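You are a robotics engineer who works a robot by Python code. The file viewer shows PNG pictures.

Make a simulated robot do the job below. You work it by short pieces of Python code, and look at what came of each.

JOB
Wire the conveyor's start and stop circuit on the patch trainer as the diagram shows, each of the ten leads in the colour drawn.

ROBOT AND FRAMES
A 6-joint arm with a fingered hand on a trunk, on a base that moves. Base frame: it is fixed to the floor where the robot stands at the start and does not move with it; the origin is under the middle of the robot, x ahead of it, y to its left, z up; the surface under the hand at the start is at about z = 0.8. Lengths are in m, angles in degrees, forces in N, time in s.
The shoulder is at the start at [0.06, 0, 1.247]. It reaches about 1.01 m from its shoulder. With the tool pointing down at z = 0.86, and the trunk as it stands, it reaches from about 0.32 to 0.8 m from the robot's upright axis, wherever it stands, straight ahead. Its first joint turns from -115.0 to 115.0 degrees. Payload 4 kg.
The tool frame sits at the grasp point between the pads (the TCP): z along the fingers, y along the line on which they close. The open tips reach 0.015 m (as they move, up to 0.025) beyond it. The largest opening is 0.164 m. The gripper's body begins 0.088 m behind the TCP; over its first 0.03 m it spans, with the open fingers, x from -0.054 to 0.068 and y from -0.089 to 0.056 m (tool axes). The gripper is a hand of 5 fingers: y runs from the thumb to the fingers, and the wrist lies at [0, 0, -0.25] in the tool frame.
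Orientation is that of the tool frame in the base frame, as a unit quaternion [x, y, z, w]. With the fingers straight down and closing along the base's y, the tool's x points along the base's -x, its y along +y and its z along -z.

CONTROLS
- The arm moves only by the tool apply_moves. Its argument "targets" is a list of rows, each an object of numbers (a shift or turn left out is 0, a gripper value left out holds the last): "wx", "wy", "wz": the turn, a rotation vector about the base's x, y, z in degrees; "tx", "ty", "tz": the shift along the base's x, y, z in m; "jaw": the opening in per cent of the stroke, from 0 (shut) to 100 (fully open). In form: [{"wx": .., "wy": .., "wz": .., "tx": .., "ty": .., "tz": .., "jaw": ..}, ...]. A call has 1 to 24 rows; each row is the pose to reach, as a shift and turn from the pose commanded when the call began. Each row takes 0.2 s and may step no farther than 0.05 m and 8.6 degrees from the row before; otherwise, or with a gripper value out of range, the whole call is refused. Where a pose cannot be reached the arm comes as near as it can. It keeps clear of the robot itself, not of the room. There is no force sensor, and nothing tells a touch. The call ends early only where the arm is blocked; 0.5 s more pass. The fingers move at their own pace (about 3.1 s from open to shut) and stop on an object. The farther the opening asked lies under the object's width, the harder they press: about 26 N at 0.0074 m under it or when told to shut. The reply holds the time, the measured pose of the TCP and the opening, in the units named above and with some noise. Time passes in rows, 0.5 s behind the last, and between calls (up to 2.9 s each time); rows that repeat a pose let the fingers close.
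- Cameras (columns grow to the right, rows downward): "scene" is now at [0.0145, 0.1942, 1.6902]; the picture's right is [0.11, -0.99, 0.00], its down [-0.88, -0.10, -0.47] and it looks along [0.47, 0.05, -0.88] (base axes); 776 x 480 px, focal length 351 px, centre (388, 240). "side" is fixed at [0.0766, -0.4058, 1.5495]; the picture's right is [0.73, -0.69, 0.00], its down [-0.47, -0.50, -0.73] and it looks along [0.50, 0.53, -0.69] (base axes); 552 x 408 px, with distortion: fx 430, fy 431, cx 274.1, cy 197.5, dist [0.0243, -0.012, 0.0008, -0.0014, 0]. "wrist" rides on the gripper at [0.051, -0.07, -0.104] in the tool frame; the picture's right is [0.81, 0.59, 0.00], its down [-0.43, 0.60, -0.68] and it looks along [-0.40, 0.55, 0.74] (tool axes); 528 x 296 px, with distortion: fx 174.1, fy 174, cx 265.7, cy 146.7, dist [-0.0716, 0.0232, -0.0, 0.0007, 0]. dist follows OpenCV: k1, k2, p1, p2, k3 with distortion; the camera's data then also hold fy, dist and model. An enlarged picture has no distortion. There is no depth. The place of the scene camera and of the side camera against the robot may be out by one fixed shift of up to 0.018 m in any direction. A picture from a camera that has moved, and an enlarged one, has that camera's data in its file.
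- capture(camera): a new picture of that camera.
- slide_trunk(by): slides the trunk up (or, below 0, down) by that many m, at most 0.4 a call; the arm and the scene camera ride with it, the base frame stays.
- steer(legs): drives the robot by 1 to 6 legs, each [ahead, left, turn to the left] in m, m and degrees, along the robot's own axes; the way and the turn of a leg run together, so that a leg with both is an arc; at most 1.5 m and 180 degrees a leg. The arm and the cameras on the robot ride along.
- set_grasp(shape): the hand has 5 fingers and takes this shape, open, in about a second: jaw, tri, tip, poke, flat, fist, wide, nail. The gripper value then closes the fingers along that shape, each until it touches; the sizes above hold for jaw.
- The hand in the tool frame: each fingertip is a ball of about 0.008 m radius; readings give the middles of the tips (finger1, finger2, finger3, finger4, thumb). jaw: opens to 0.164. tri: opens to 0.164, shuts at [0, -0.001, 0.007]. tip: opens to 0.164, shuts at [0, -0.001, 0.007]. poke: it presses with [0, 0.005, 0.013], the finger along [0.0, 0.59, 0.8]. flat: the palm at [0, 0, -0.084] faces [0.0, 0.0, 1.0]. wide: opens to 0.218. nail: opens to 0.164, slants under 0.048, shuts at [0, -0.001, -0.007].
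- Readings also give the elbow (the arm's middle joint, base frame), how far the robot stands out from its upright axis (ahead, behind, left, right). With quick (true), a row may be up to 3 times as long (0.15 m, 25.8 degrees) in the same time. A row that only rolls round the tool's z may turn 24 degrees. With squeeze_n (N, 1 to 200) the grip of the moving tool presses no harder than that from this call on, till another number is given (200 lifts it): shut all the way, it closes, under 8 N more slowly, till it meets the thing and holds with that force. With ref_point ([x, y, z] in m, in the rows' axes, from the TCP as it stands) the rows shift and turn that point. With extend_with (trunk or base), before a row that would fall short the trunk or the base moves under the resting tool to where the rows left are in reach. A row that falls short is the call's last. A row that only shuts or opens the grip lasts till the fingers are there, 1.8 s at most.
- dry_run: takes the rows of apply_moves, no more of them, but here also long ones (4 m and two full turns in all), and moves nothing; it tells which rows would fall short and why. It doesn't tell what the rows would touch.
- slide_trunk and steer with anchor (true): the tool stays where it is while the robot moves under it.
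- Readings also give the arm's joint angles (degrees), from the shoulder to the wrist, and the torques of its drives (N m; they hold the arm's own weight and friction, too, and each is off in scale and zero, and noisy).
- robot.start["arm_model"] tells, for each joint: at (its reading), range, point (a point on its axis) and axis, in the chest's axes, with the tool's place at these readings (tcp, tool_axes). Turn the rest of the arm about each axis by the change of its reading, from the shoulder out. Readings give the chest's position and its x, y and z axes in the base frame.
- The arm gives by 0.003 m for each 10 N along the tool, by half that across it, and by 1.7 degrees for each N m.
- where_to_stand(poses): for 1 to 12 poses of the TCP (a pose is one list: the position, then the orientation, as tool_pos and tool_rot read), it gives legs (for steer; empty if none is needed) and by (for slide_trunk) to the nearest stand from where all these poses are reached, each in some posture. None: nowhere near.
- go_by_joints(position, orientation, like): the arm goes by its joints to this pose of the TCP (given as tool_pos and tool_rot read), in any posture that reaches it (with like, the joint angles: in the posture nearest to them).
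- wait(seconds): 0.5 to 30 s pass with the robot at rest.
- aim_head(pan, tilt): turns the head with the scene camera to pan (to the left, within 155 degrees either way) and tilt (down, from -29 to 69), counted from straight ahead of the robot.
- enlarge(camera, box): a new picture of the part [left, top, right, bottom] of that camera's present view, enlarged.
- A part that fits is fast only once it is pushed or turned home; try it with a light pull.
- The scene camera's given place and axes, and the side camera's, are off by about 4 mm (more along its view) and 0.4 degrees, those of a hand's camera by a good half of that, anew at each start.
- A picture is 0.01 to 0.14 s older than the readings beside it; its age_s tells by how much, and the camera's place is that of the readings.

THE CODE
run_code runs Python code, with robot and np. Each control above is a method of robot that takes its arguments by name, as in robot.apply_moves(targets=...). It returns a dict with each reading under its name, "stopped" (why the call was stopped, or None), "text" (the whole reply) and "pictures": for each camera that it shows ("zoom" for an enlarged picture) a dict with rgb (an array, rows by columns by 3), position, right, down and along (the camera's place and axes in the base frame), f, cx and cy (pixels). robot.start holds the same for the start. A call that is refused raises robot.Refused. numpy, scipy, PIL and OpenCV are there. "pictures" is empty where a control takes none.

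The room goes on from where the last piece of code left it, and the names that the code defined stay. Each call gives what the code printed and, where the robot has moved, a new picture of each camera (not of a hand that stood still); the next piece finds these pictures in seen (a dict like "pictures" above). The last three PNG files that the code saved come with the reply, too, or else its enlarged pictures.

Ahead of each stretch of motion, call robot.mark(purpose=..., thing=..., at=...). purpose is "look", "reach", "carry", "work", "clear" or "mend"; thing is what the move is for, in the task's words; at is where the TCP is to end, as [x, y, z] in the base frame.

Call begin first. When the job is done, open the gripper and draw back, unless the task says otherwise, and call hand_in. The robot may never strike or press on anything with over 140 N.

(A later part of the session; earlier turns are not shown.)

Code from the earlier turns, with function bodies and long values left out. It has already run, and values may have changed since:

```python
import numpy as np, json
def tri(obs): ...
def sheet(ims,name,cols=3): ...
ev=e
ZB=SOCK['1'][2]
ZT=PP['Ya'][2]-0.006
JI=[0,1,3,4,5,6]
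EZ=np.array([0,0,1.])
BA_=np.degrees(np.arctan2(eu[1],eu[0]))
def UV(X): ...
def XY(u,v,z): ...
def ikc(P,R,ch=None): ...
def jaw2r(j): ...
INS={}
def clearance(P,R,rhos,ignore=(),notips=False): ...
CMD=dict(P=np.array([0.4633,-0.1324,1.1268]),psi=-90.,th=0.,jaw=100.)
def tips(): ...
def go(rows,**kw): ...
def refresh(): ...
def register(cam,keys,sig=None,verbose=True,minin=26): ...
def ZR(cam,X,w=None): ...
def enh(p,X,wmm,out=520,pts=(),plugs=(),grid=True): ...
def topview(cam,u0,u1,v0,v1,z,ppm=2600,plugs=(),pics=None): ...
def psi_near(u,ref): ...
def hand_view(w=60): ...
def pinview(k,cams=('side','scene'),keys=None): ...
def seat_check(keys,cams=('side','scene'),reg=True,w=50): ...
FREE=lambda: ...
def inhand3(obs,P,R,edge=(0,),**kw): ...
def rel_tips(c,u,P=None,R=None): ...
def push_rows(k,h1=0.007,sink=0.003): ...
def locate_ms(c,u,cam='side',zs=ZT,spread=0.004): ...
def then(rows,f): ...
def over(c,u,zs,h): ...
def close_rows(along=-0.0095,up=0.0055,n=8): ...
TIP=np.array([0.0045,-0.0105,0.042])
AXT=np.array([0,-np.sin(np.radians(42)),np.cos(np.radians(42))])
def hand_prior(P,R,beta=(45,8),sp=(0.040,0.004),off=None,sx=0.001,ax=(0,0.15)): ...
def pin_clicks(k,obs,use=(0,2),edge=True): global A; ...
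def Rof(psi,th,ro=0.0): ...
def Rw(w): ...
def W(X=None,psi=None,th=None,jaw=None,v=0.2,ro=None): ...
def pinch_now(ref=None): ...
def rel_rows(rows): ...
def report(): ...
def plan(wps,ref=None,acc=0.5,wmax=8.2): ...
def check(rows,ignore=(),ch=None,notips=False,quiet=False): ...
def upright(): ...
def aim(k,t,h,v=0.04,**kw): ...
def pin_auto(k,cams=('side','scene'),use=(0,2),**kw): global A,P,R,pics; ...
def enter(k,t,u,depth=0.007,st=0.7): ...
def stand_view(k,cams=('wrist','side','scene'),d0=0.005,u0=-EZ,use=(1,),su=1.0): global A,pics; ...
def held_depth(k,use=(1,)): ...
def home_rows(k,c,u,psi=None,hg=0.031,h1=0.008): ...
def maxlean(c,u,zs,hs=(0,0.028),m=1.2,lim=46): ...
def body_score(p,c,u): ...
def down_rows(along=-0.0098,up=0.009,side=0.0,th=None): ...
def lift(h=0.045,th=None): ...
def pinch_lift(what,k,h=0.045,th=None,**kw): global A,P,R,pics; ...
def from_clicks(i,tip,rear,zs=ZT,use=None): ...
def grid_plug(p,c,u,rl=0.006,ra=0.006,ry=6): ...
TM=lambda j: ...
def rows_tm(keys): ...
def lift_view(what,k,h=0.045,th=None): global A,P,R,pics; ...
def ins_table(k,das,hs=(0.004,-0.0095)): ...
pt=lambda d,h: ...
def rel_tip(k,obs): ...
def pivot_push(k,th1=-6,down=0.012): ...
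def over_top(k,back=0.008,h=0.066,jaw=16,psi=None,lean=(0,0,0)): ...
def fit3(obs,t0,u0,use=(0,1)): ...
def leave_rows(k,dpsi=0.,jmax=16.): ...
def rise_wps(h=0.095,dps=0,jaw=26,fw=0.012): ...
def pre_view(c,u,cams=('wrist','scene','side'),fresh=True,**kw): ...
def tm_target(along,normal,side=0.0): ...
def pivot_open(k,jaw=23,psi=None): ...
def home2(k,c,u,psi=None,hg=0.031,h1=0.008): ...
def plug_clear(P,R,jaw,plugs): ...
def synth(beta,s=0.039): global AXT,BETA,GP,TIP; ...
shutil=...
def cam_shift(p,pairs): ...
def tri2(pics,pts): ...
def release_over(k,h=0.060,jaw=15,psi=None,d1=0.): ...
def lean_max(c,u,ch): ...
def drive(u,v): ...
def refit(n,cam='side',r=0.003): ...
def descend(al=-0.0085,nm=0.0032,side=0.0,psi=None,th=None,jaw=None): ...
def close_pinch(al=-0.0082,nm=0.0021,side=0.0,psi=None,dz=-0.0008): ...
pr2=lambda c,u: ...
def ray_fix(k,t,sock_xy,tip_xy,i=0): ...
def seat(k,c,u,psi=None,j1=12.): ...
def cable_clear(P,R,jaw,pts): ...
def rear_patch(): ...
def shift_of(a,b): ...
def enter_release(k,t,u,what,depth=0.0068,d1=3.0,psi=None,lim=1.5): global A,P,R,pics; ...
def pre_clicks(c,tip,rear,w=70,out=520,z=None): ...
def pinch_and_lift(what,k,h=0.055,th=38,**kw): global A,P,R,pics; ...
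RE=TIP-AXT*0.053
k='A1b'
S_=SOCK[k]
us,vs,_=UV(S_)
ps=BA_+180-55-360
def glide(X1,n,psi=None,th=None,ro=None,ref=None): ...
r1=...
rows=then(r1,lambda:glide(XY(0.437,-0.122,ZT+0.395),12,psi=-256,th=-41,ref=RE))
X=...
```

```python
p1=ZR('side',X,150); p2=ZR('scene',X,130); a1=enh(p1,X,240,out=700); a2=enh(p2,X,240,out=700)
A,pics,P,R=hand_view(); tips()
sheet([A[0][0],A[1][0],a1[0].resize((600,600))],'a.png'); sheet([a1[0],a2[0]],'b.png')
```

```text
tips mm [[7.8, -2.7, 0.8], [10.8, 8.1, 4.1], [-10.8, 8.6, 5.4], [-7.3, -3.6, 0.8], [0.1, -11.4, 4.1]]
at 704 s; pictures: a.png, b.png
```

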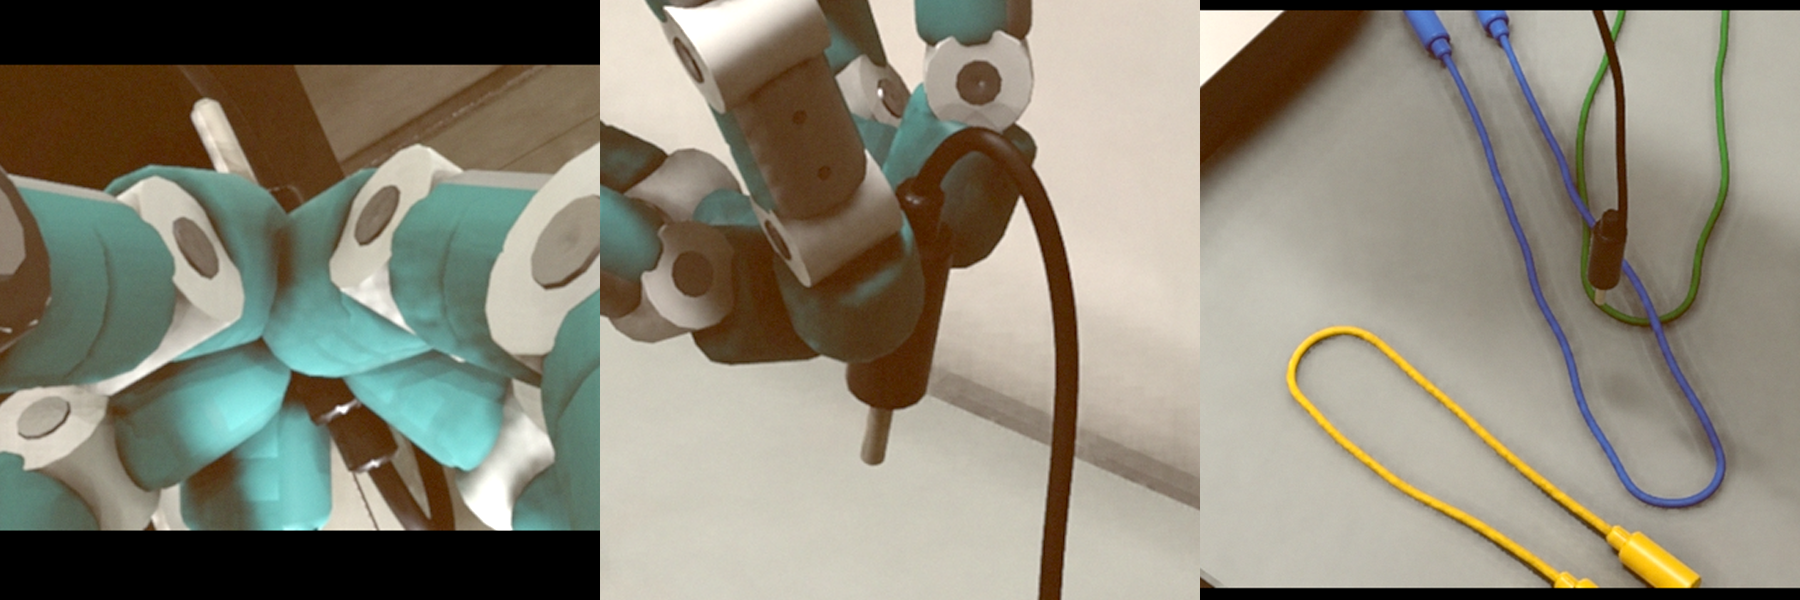

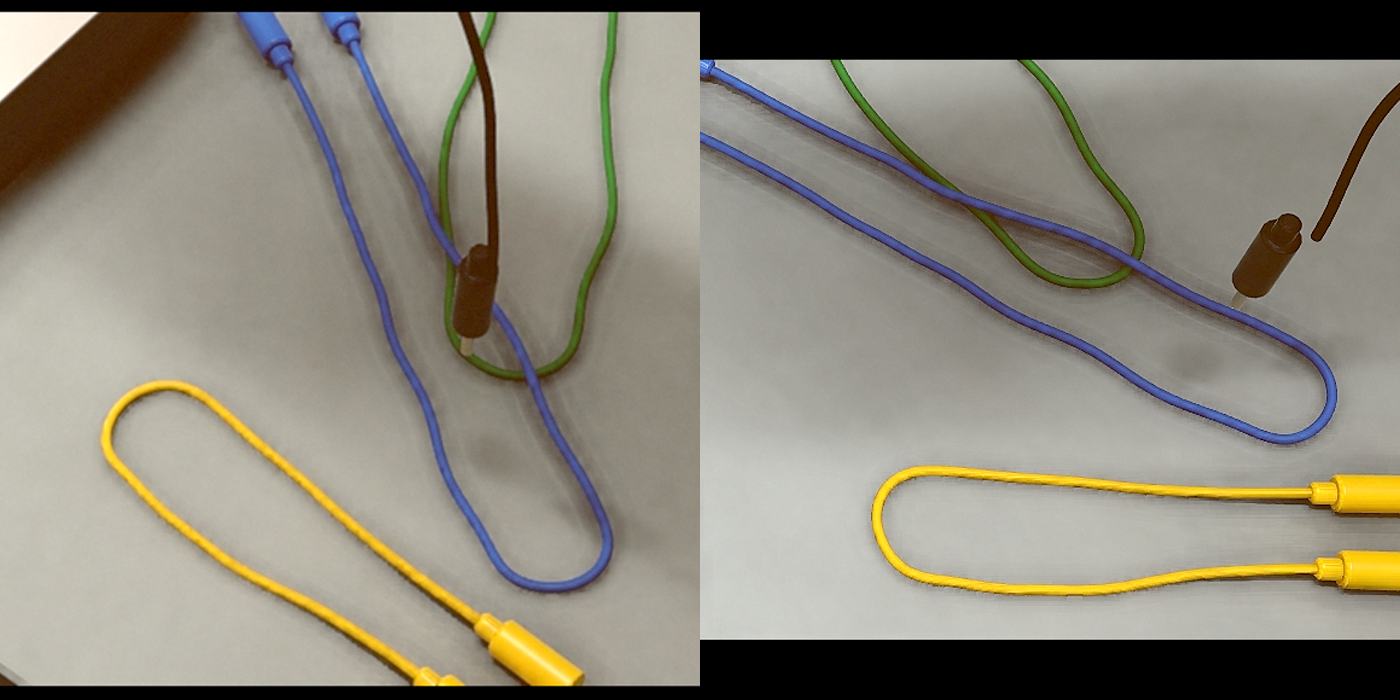

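```python
Xt,_=tri([(p1,a1[1]((467,352))),(p2,a2[1]((537,306)))]); hz=Xt[2]-ZT; print(UV(Xt)-[0,0,ZT],_)
t,u=inhand3([(0,(205,107),0.0),(0,(371,461),0.053)],P,R,edge=(),beta=(49,3),sp=(0.0412,0.002),ax=(0.0,0.1)); RE=TIP-AXT*0.053; o=upright()
h0=0.395-hz; print('touch height',h0)
wl=[W(XY(0.432,-0.088,ZT+h0+0.012),v=0.05),W(XY(0.432,-0.08,ZT+h0-0.004),v=0.04),W(XY(0.432,-0.045,ZT+h0-0.028),psi=-250,v=0.07),W(XY(0.425,0.03,ZT+0.262),psi=-238,th=-43,v=0.13),W(XY(0.405,0.11,ZT+0.20),psi=ps,th=-44,v=0.14),W(XY(0.392,0.165,ZT+0.147),v=0.12),W(XY(0.39,0.211,ZT+0.137),v=0.08)]
rows=plan(wl,ref=RE)
if 0.32<h0<0.385 and check(rows):
    go(rows); tips(); refresh()
    topview('scene',0.30,0.62,-0.20,0.30,ZT+0.004,2400).save('a.png')
    X=S_+EZ*0.03; sheet([enh(ZR('side',X,100),X,180,out=700,pts=[S_])[0],enh(ZR('wrist',X,200),X,160,out=700,pts=[S_])[0]],'b.png')
```

```text
[ 0.4318 -0.1596  0.0745] [np.float64(0.0017517251249751231), np.float64(0.0017517251249752695)]
tip [ -0.  -18.9  35. ] axis [ 0.02  -0.742  0.67 ] beta 47.9 pinch from tip 40.5 off axis 4.2 thumb behind tip 26.2 [ 0.   -0.01  0.03 -0.01  0.2  -0.16  0.04 -0.07 -0.07]
touch height 0.3205464311076961
26 rows; joints [-74.  -9. 119. -49.  59. 118.] [-27.  33. 135. -41.  77. 152.] jump 4 OK | nearest [(49.7, 'plug 4', 'f1', 25), (57.5, 'board', 'f5', 25), (72.4, 'plug 2R', 'f1', 25)]
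t 714.1 err mm [ 2.5 -1.6 -0.3] deg [-0.2  0.1 -0.1] width 0.0194 q [-74.  32. 119. -44.  62. 151.] stopped None
tips mm [[7.8, -2.7, 0.8], [10.8, 8.1, 4.1], [-10.8, 8.6, 5.4], [-7.3, -3.6, 0.8], [0.1, -11.4, 4.1]]
at 715 s; pictures: scene, wrist, side, a.png, b.png
```

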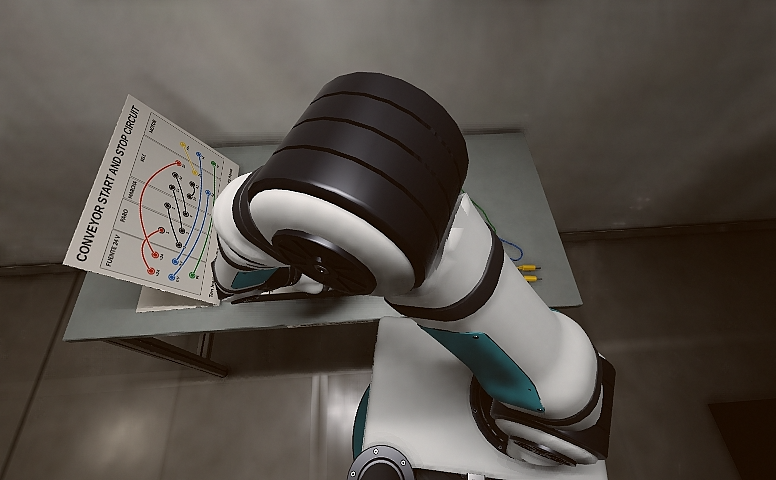

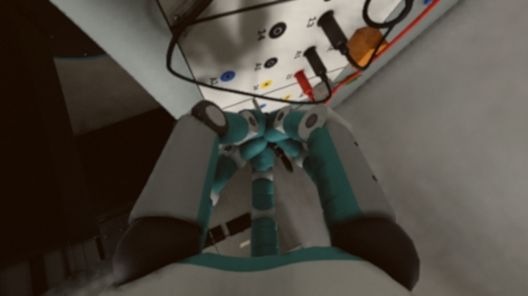

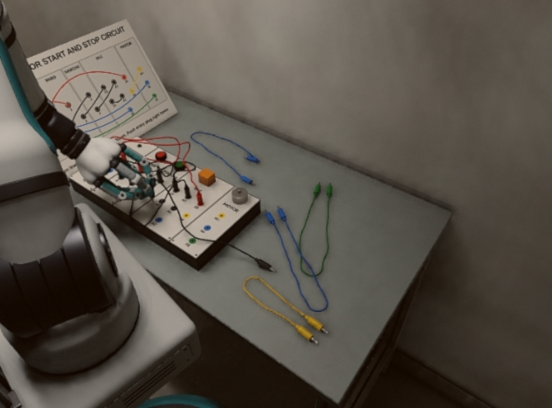

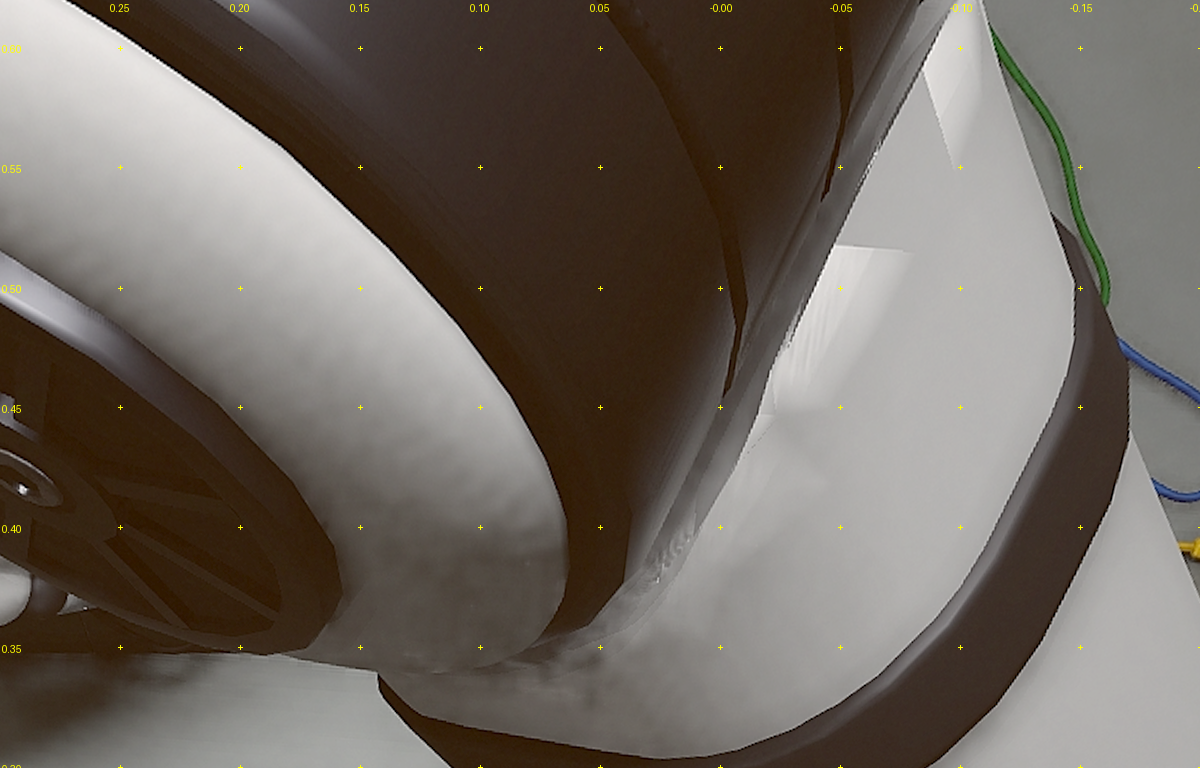

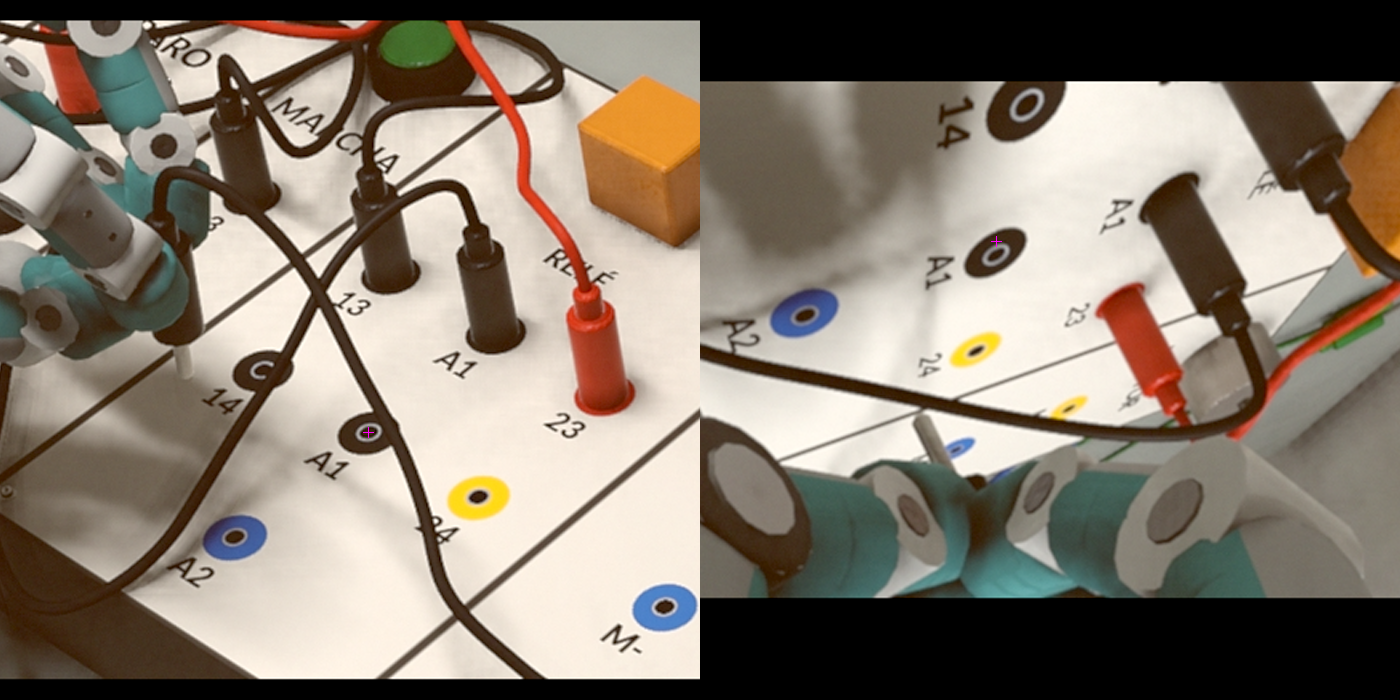

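```python
rows=plan([W(XY(us-0.004,vs+0.016,ZB+0.040),v=0.06,th=-46,ro=o['ro']),W(XY(us+0.002,vs-0.004,ZB+0.028),v=0.05),W(XY(us+0.002,vs-0.014,ZB+0.018),v=0.04,th=-47.5),W(S_+EZ*0.012,v=0.04)],ref=TIP)
if check(rows):
    go(rows); tips(); A,pics,P,R,t,u=pinview(k,keys=FREE(),cams=('side',))
    X=S_+EZ*0.03; sheet([enh(ZR('side',X,100),X,180,out=700,pts=[S_])[0],enh(ZR('wrist',X,200),X,160,out=700,pts=[S_])[0]],'b.png')
```

```text
10 rows; joints [-73.  33. 115. -50.  61. 149.] [-69.  39. 117. -44.  64. 152.] jump 2 OK | nearest [(22.7, 'plug 4', 'f1', 9), (25.8, 'board', 'f5', 9), (26.8, 'plug 2R', 'cam', 9)]
t 719.9 err mm [ 1.5 -1.9 -0.7] deg [-0.  -0.1 -0.3] width 0.0194 q [-70.  38. 116. -49.  62. 152.] stopped None
tips mm [[7.8, -2.7, 0.8], [10.8, 8.1, 4.1], [-10.8, 8.6, 5.4], [-7.3, -3.6, 0.8], [0.1, -11.4, 4.1]]
wrist 14(1.0,-4.0|8.4,48) A1b(1.2,-5.1|8.3,48)
 -> [ 0.15 -1.72 -1.32 -0.11  0.06 -0.02] rms 0.15
true-cmd [ 1.1 -0.7  0.9] tip-socket [ 1.04 -0.75 12.89] axis [-0.0059  0.0053 -1.    ]
at 723 s; pictures: scene, wrist, side, a.png, b.png
```

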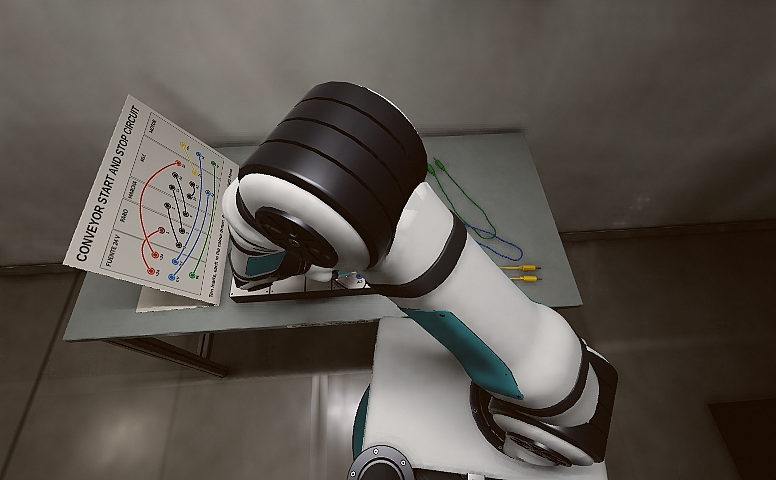

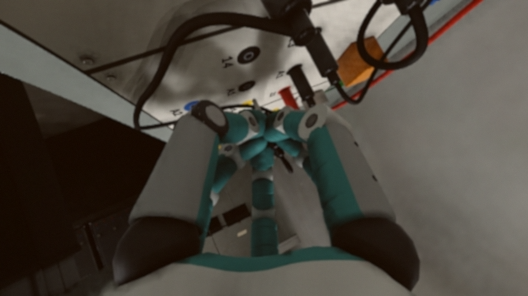

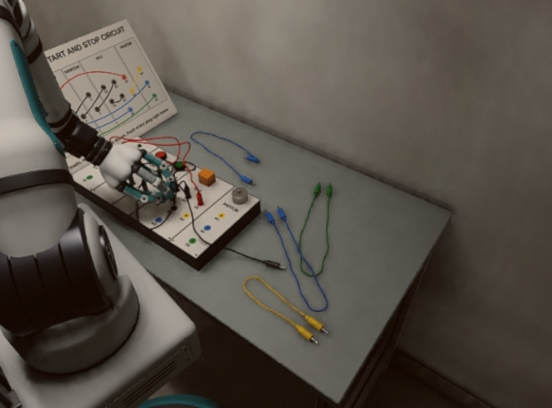

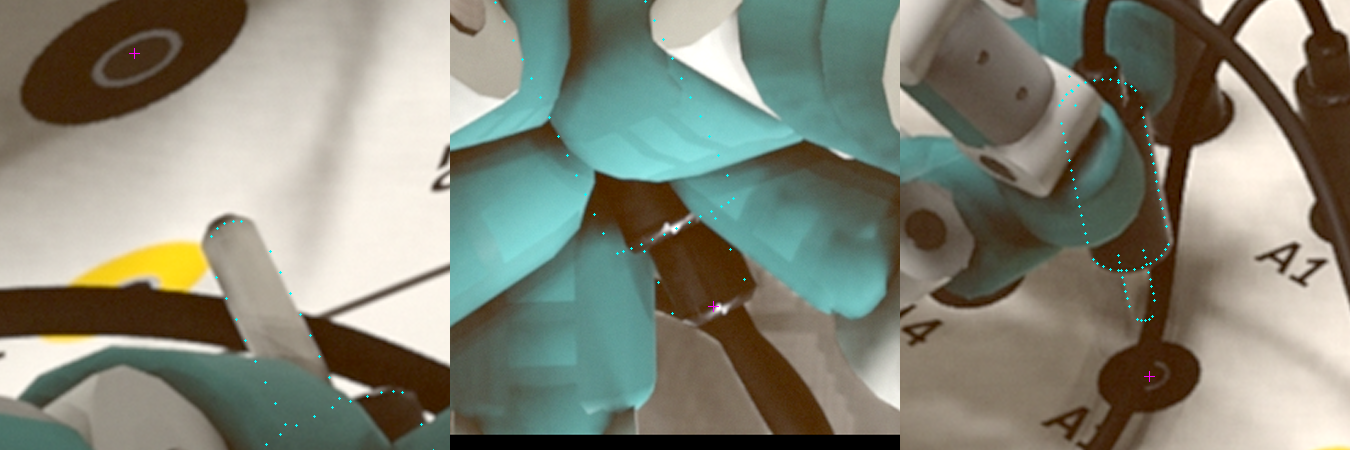

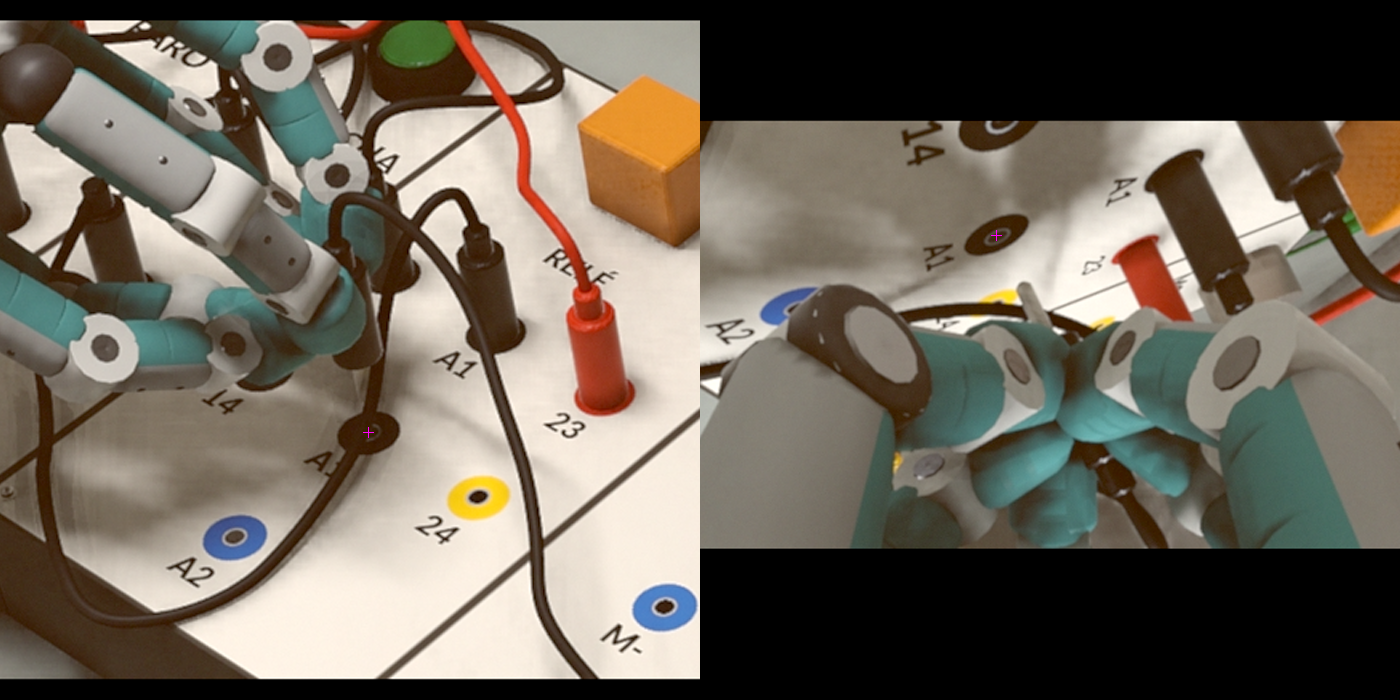

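```python
t,u=pin_clicks(k,[(0,(224,223),0.0),(1,(267,308),0.053),(2,(229,250),0.016)],use=(0,2))
o=upright(); rows=aim(k,t,0.004,th=max(o['th'],-48.5),ro=o['ro'],v=0.03)
if check(rows):
    go(rows); t,u=pin_auto(k,cams=('side',),use=(0,2))
```

```text
tip [ -0.4 -19.   35.2] axis [ 0.013 -0.746  0.665] beta 48.3 pinch from tip 40.6 off axis 4.5 thumb behind tip 26.3 [-0.29  0.17 -0.3  -0.36  0.18 -0.63  0.23 -0.14  0.02  0.03  0.01]
tip-socket [ 0.82 -1.1  12.68] [-0.015  0.005 -1.   ]
tip [ -0.2 -19.2  35.4] axis [ 0.009 -0.748  0.663] beta 48.4 pinch from tip 41.0 off axis 4.6 thumb behind tip 26.6 ([27, 49], 0.111)
tip-socket [ 0.93 -0.92 12.37] axis [-0.02   0.004 -1.   ]
2 rows; joints [-71.  40. 115. -50.  62. 153.] [-70.  41. 115. -49.  62. 154.] jump 1 OK | nearest [(15.5, 'plug 4', 'f1', 1), (16.2, 'board', 'f5', 1), (22.2, 'plug 2R', 'cam', 1)]
t 726.0 err mm [ 2.2 -0.9 -1. ] deg [-0.3 -0.  -0.5] width 0.0194 q [-71.  40. 115. -50.  62. 154.] stopped None
wrist 14(1.0,-4.1|8.4,48) A1b(1.2,-5.6|8.4,47)
 -> [-0.07 -1.81 -0.4  -0.18 -0.11  0.01] rms 0.16
true-cmd [ 0.9 -0.4  0.3] tip-socket [-0.2   0.25  3.41] axis [-0.001 -0.003 -1.   ]
tip [ -0.4 -19.1  35.7] axis [-0.004 -0.747  0.665] beta 48.3 pinch from tip 41.1 off axis 4.9 thumb behind tip 26.8 ([25, 53], 0.111)
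tip-socket [-0.09 -0.17  3.3 ] axis [-0.008 -0.014 -1.   ]
at 728 s; pictures: scene, wrist, side, a.png
```

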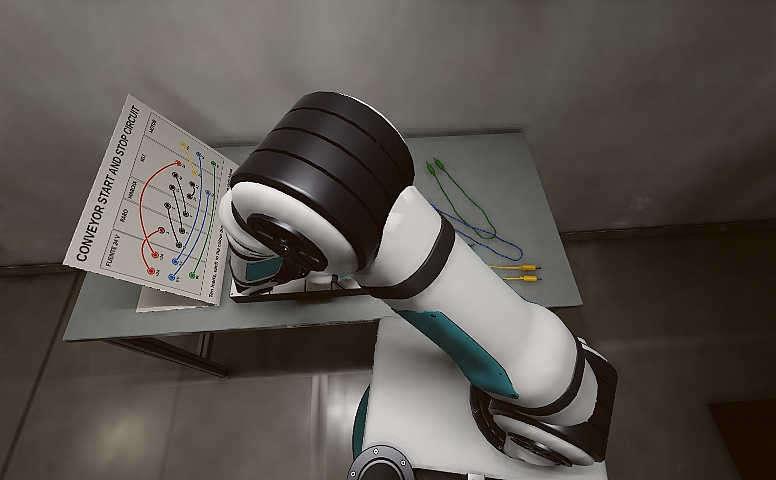

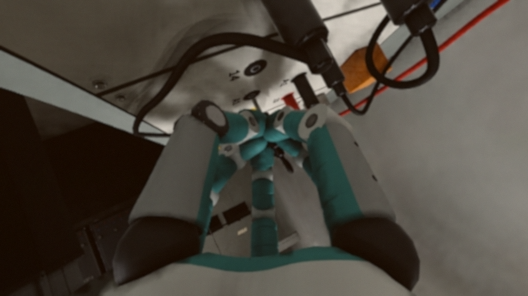

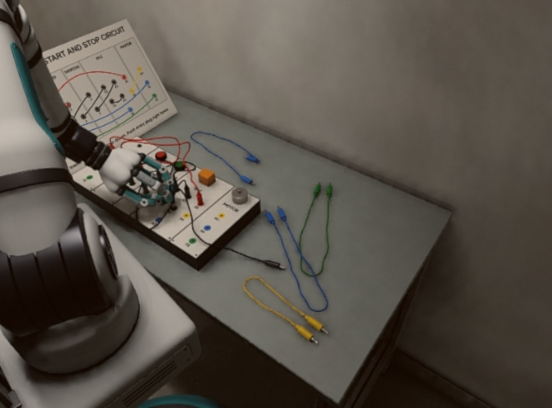

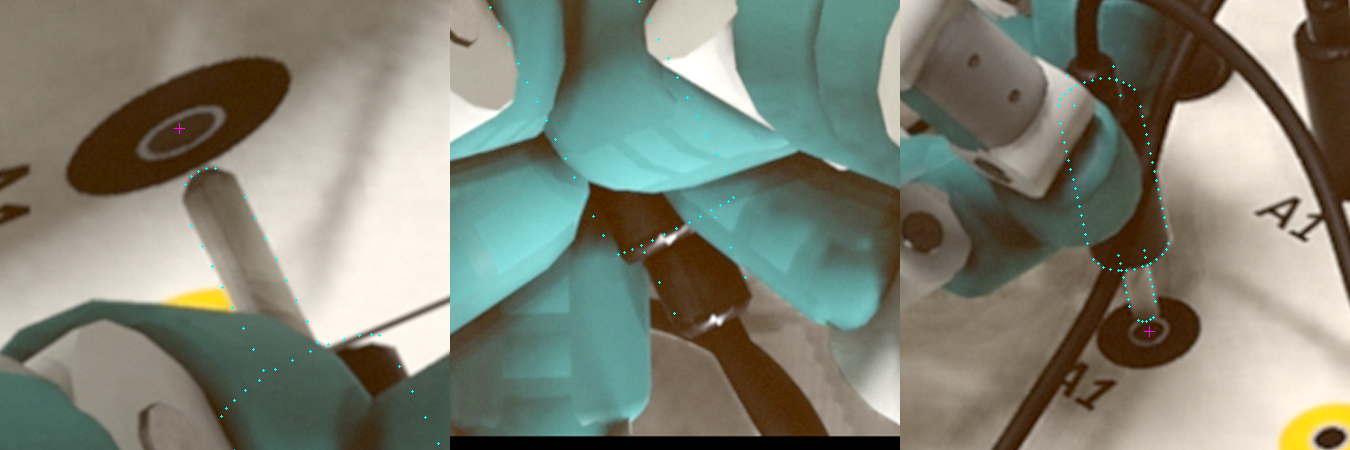

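```python
t=ray_fix(k,t,(181,133),(206,180))
if check(then(enter(k,t,u),lambda:release_over(k,d1=3,psi=CMD['psi']-8))):
    c,u=enter_release(k,t,u,'black plug',psi=CMD['psi']-8)
```

```text
tip-socket uv [ 0.18 -0.18  3.57]
15 rows; joints [-71.  21. 114. -50.  33.  97.] [-45.  42. 126.   0.  62. 155.] jump 9 OK | nearest [(4.6, 'plug 4', 'f1', 7), (5.0, 'board', 'f5', 4), (18.2, 'plug 2R', 'cam', 3)]
4 rows; joints [-71.  41. 114. -50.  61. 155.] [-71.  42. 115. -50.  62. 155.] jump 1 OK | nearest [(5.9, 'board', 'f5', 3), (8.2, 'plug 4', 'f1', 3), (18.2, 'plug 2R', 'cam', 3)]
t 731.6 err mm [ 2.4 -1.1 -1.1] deg [-0.3 -0.1 -0.3] width 0.0194 q [-71.  42. 114. -50.  62. 155.] stopped None
plug shift in the fingers (mm) [0.3 0.4] 0.98
wrist A1b(2.7,-6.5|8.4,34)
 -> [-0.55 -1.52 -0.35 -0.16  0.06  0.01] rms 0.14
true-cmd [ 1.5 -1.   1.1] tip-socket [ 0.11 -1.07 -6.25] axis [-0.0068 -0.0132 -0.9999]
11 rows; joints [-71.  21. 115. -50.  33.  97.] [-45.  42. 126.   0.  60. 155.] jump 9 OK | nearest [(4.7, 'plug 4', 'f1', 3), (5.2, 'board', 'f5', 0), (19.5, 'plug 2R', 'cam', 0)]
t 737.7 err mm [ 2.3 -0.8 -0.5] deg [-0.1  0.1 -0. ] width 0.0249 q [-45.  20. 126.   0.  34.  97.] stopped None
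tips mm [[19.1, -6.3, 7.4], [11.7, 17.1, 7.1], [-11.3, 16.5, 5.8], [-19.1, -6.0, 6.3], [-0.3, -20.2, 7.2]]
depth 7.5 axis [-0.033  0.044 -0.998] [32, 49] 0.076
at 738 s; pictures: scene, wrist, side, b.png, a.png
```

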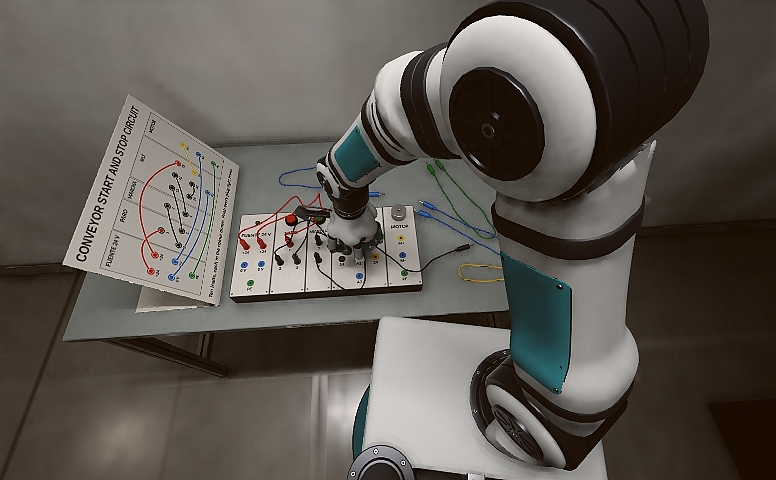

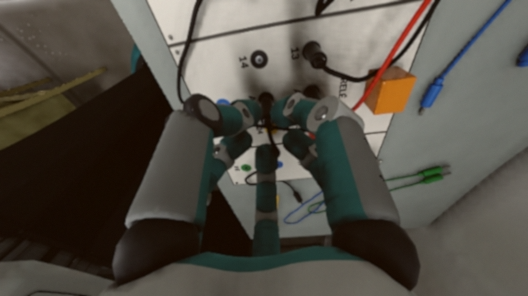

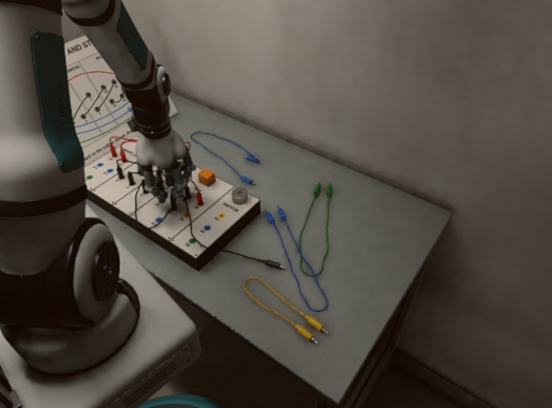

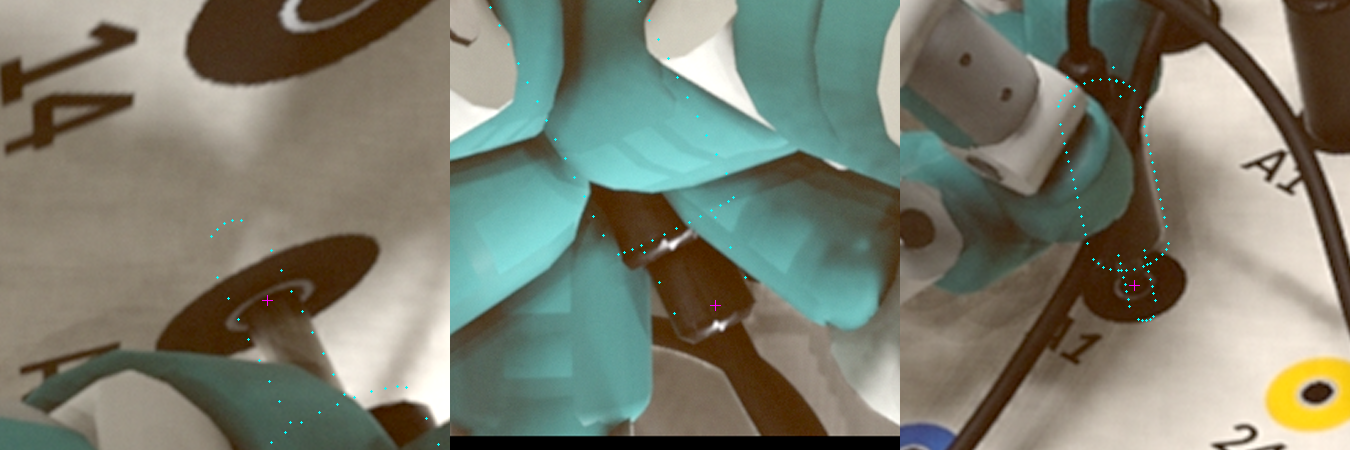

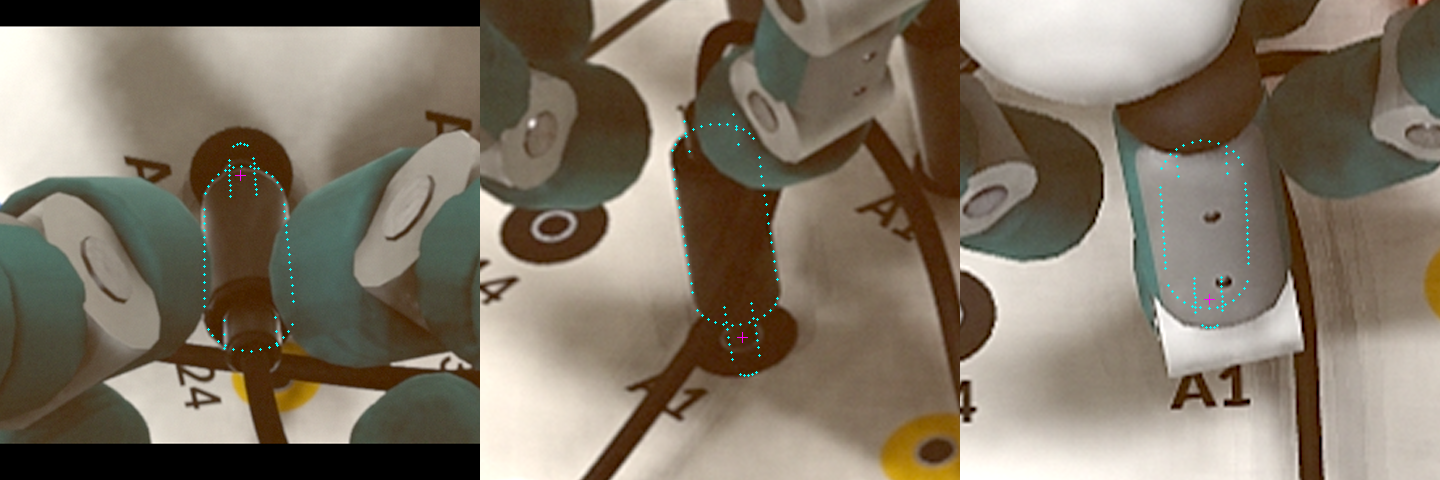

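```python
r=seat(k,c,u,j1=9.)
```

```text
14 rows; joints [-45.  22. 126.   0.  26.  97.] [-45.  28. 126.   0.  32.  97.] jump 2 OK | nearest [(-1.3, 'board', 'f1tip', 13), (8.8, 'plug A1t', 'f2', 13), (9.5, 'plug 13', 'f1', 13)]
t 741.2 err mm [ 2.6 -2.2 14.5] deg [ 0.1 -0.2 -0. ] width 0.0191 q [-45.  26. 125.  -0.  28.  98.] stopped None
tips mm [[10.1, -4.4, 2.5], [6.7, 9.6, 2.9], [-6.0, 8.8, 2.7], [-11.4, -4.0, 3.0], [0.1, -11.2, 3.4]]
tips over socket [[7.4, 9.0, 26.4], [10.7, -5.1, 26.0], [-0.9, -10.1, 26.1], [-11.6, -1.1, 25.8], [-4.6, 10.5, 25.5]]
at 741 s; pictures: scene, wrist, side, a.png
```

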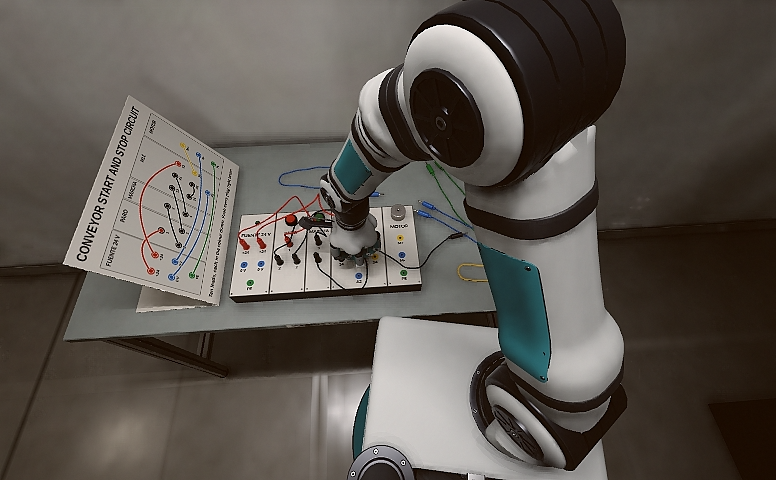

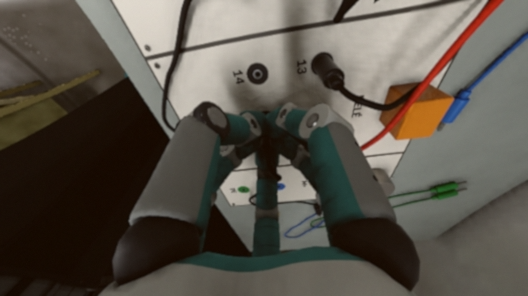

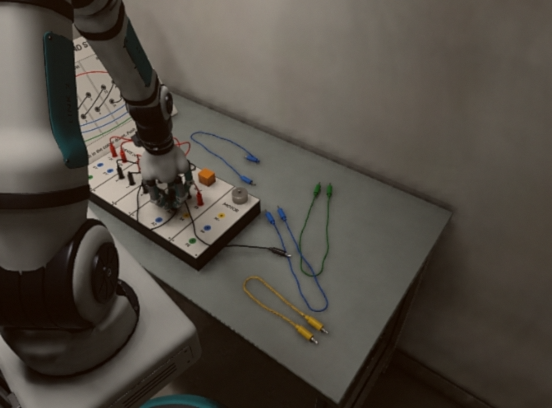

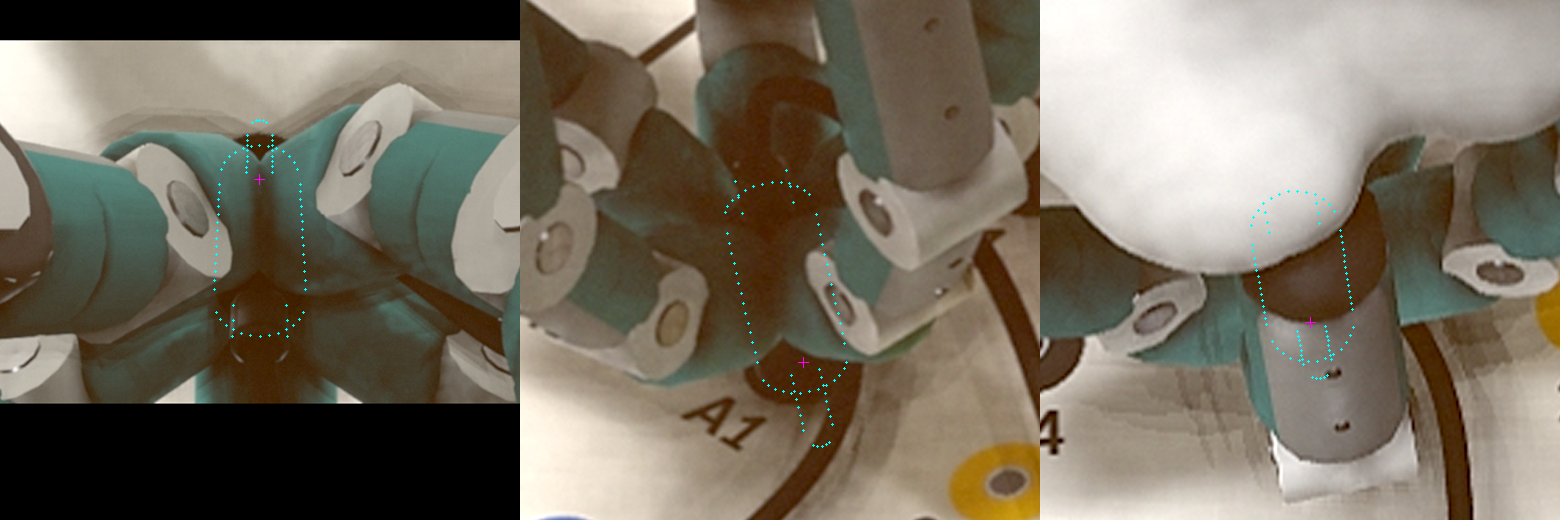

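```python
INS['A1b']=1; refresh(); register('side',FREE(),verbose=False)
topview('side',0.36,0.62,-0.17,0.12,ZT+0.005,3200).save('b.png')
X=XY(0.49,-0.06,ZT+0.006); pics=[ZR('side',X),ZR('scene',X)]; A=[enh(p,X,120,out=700) for p in pics]; sheet([a[0] for a in A],'a.png')
```

```text
at 741 s; pictures: b.png, a.png
```

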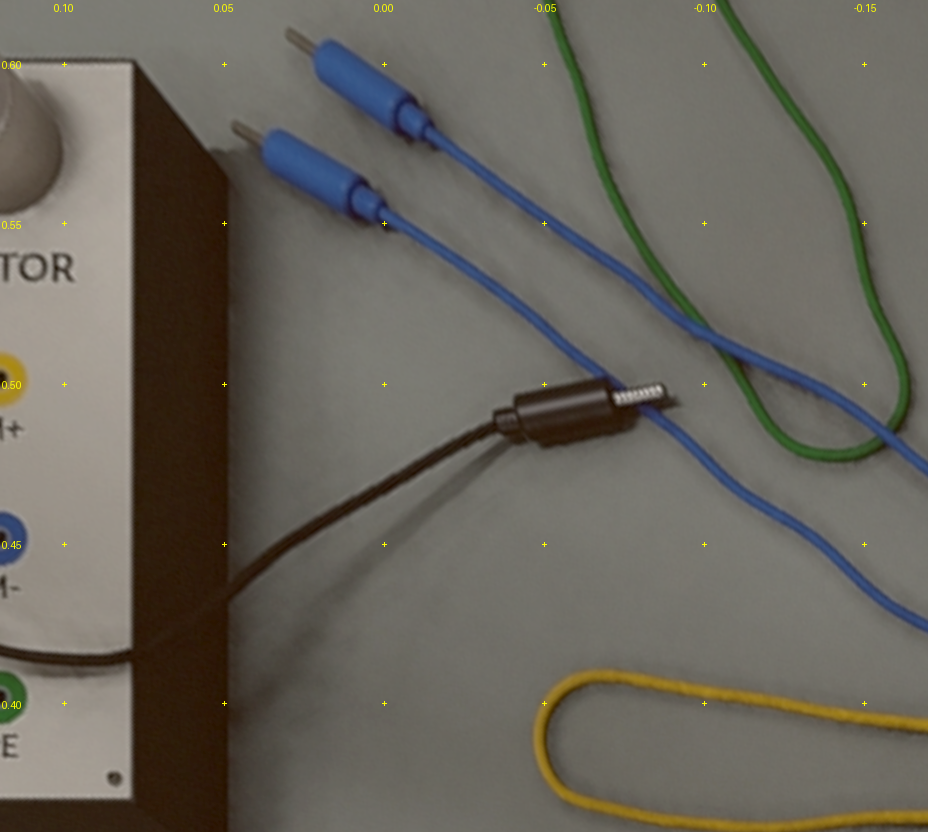

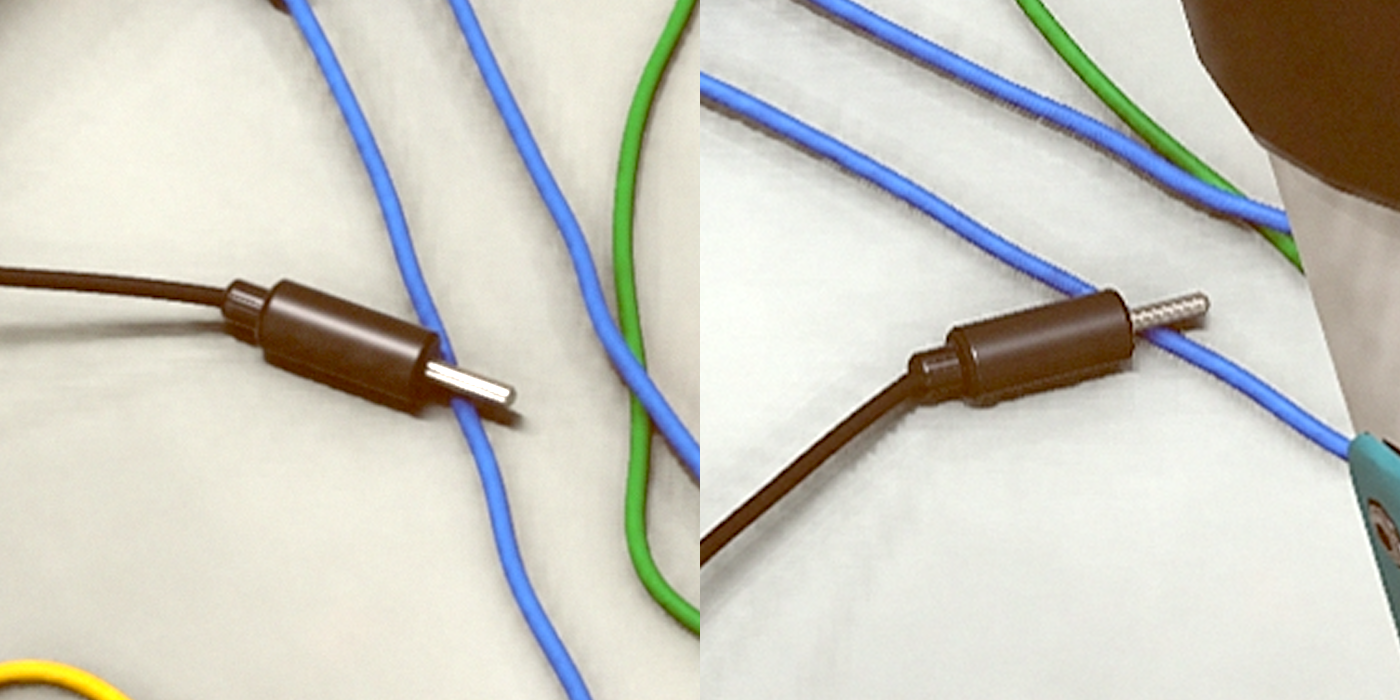

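```python
c,u=from_clicks(0,(511,395),(228,297),use=(0,1)); ps0=psi_near(u,CMD['psi']+170); print(ps0)
for th in (40,43,46):
    for dps in (0,10):
        o_=[]
        for jaw in (22,5):
            Xt=c-u*0.0082; Xt[2]=ZT+0.008; R_=Rof(ps0+dps,th); P_=Xt-R_@TM(jaw); o_.append([(float(a),b,n) for a,b,n in clearance(P_,R_,[jaw2r(jaw)]*5,ignore=('table',))[:2]])
        print(th,dps,o_,np.round(ikc(P_,R_)[JI]))
```

```text
[ 0.4916 -0.0584  0.8035] -78.6 [61, 64] 0.104
-68.20656729792667
40 0 [[(21.0, 'board', 'f3'), (37.0, 'motor', 'palm')], [(11.2, 'board', 'f3'), (30.1, 'motor', 'palm')]] [-31.  43. 123. -66.  44. -20.]
40 10 [[(19.5, 'board', 'f3'), (46.6, 'motor', 'palm')], [(10.8, 'board', 'f3'), (42.1, 'motor', 'palm')]] [-32.  42. 128. -78.  41. -16.]
43 0 [[(17.6, 'board', 'f3'), (33.3, 'motor', 'palm')], [(6.6, 'board', 'f3'), (27.3, 'motor', 'palm')]] [-33.  45. 122. -66.  47. -18.]
43 10 [[(16.2, 'board', 'f3'), (44.1, 'motor', 'palm')], [(6.2, 'board', 'f3'), (40.5, 'motor', 'palm')]] [-33.  43. 127. -78.  44. -14.]
46 0 [[(13.1, 'board', 'f3'), (30.1, 'motor', 'palm')], [(2.2, 'board', 'f3'), (25.2, 'motor', 'palm')]] [-34.  46. 121. -67.  50. -16.]
46 10 [[(12.5, 'board', 'f3'), (42.1, 'motor', 'palm')], [(1.9, 'board', 'f3'), (39.4, 'motor', 'palm')]] [-35.  45. 126. -79.  47. -12.]
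at 741 s; pictures: none, as the robot has not moved
```

```python
ps=ps0+3; r1=leave_rows(k,0,16); Xh=over(c,u,ZT,0.028)
rows=then(r1,lambda:plan(rise_wps(h=0.10,jaw=22,fw=0.0)+[W(XY(0.45,0.09,ZB+0.14),psi=CMD['psi']+65,th=3,jaw=23,v=0.2),W(Xh+EZ*0.085+ev*0.005,psi=ps-22,th=27,v=0.16),W(Xh,psi=ps,th=43,v=0.1)]))
if check(rows):
    robot.mark(purpose='clear',thing='black plug in the lower A1 socket',at=[float(x) for x in rows[8]['P']]); go(rows[:9])
    robot.mark(purpose='reach',thing='second plug of the last black lead',at=[float(x) for x in rows[-1]['P']]); go(rows[9:])
    seat_check(['A1b','A1t']); shutil.copy('a.png','b.png'); c2,u2=pre_view(c,u,fresh=False,ry=4)
```

```text
32 rows; joints [-45.   6. 122. -68.  27. -44.] [-20.  39. 130.   2.  52.  98.] jump 10 OK | nearest [(-9.3, 'plug A1b', 'f2tip', 0), (5.2, 'board', 'f1tip', 0), (10.9, 'plug A1t', 'f2', 3)]
t 743.4 err mm [ 1.2 -1.7  0.2] deg [ 0.  -0.2 -0.1] width 0.0374 q [-44.  12. 126.   0.  41.  92.] stopped None
t 748.5 err mm [ 1.8 -1.7  0. ] deg [ 0.1  0.  -0.2] width 0.0379 q [-32.  38. 127. -68.  47. -22.] stopped None
true-cmd [2.  1.3 1.2] plug moved [ 1.5  1.7 -0. ] 2.5 score 4.34 | tips along/left/normal [[-7.4, -15.6, 28.6], [-8.4, 16.0, 28.8]] heights [34.6 34.8]
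at 748 s; pictures: scene, wrist, side, b.png, a.png
```

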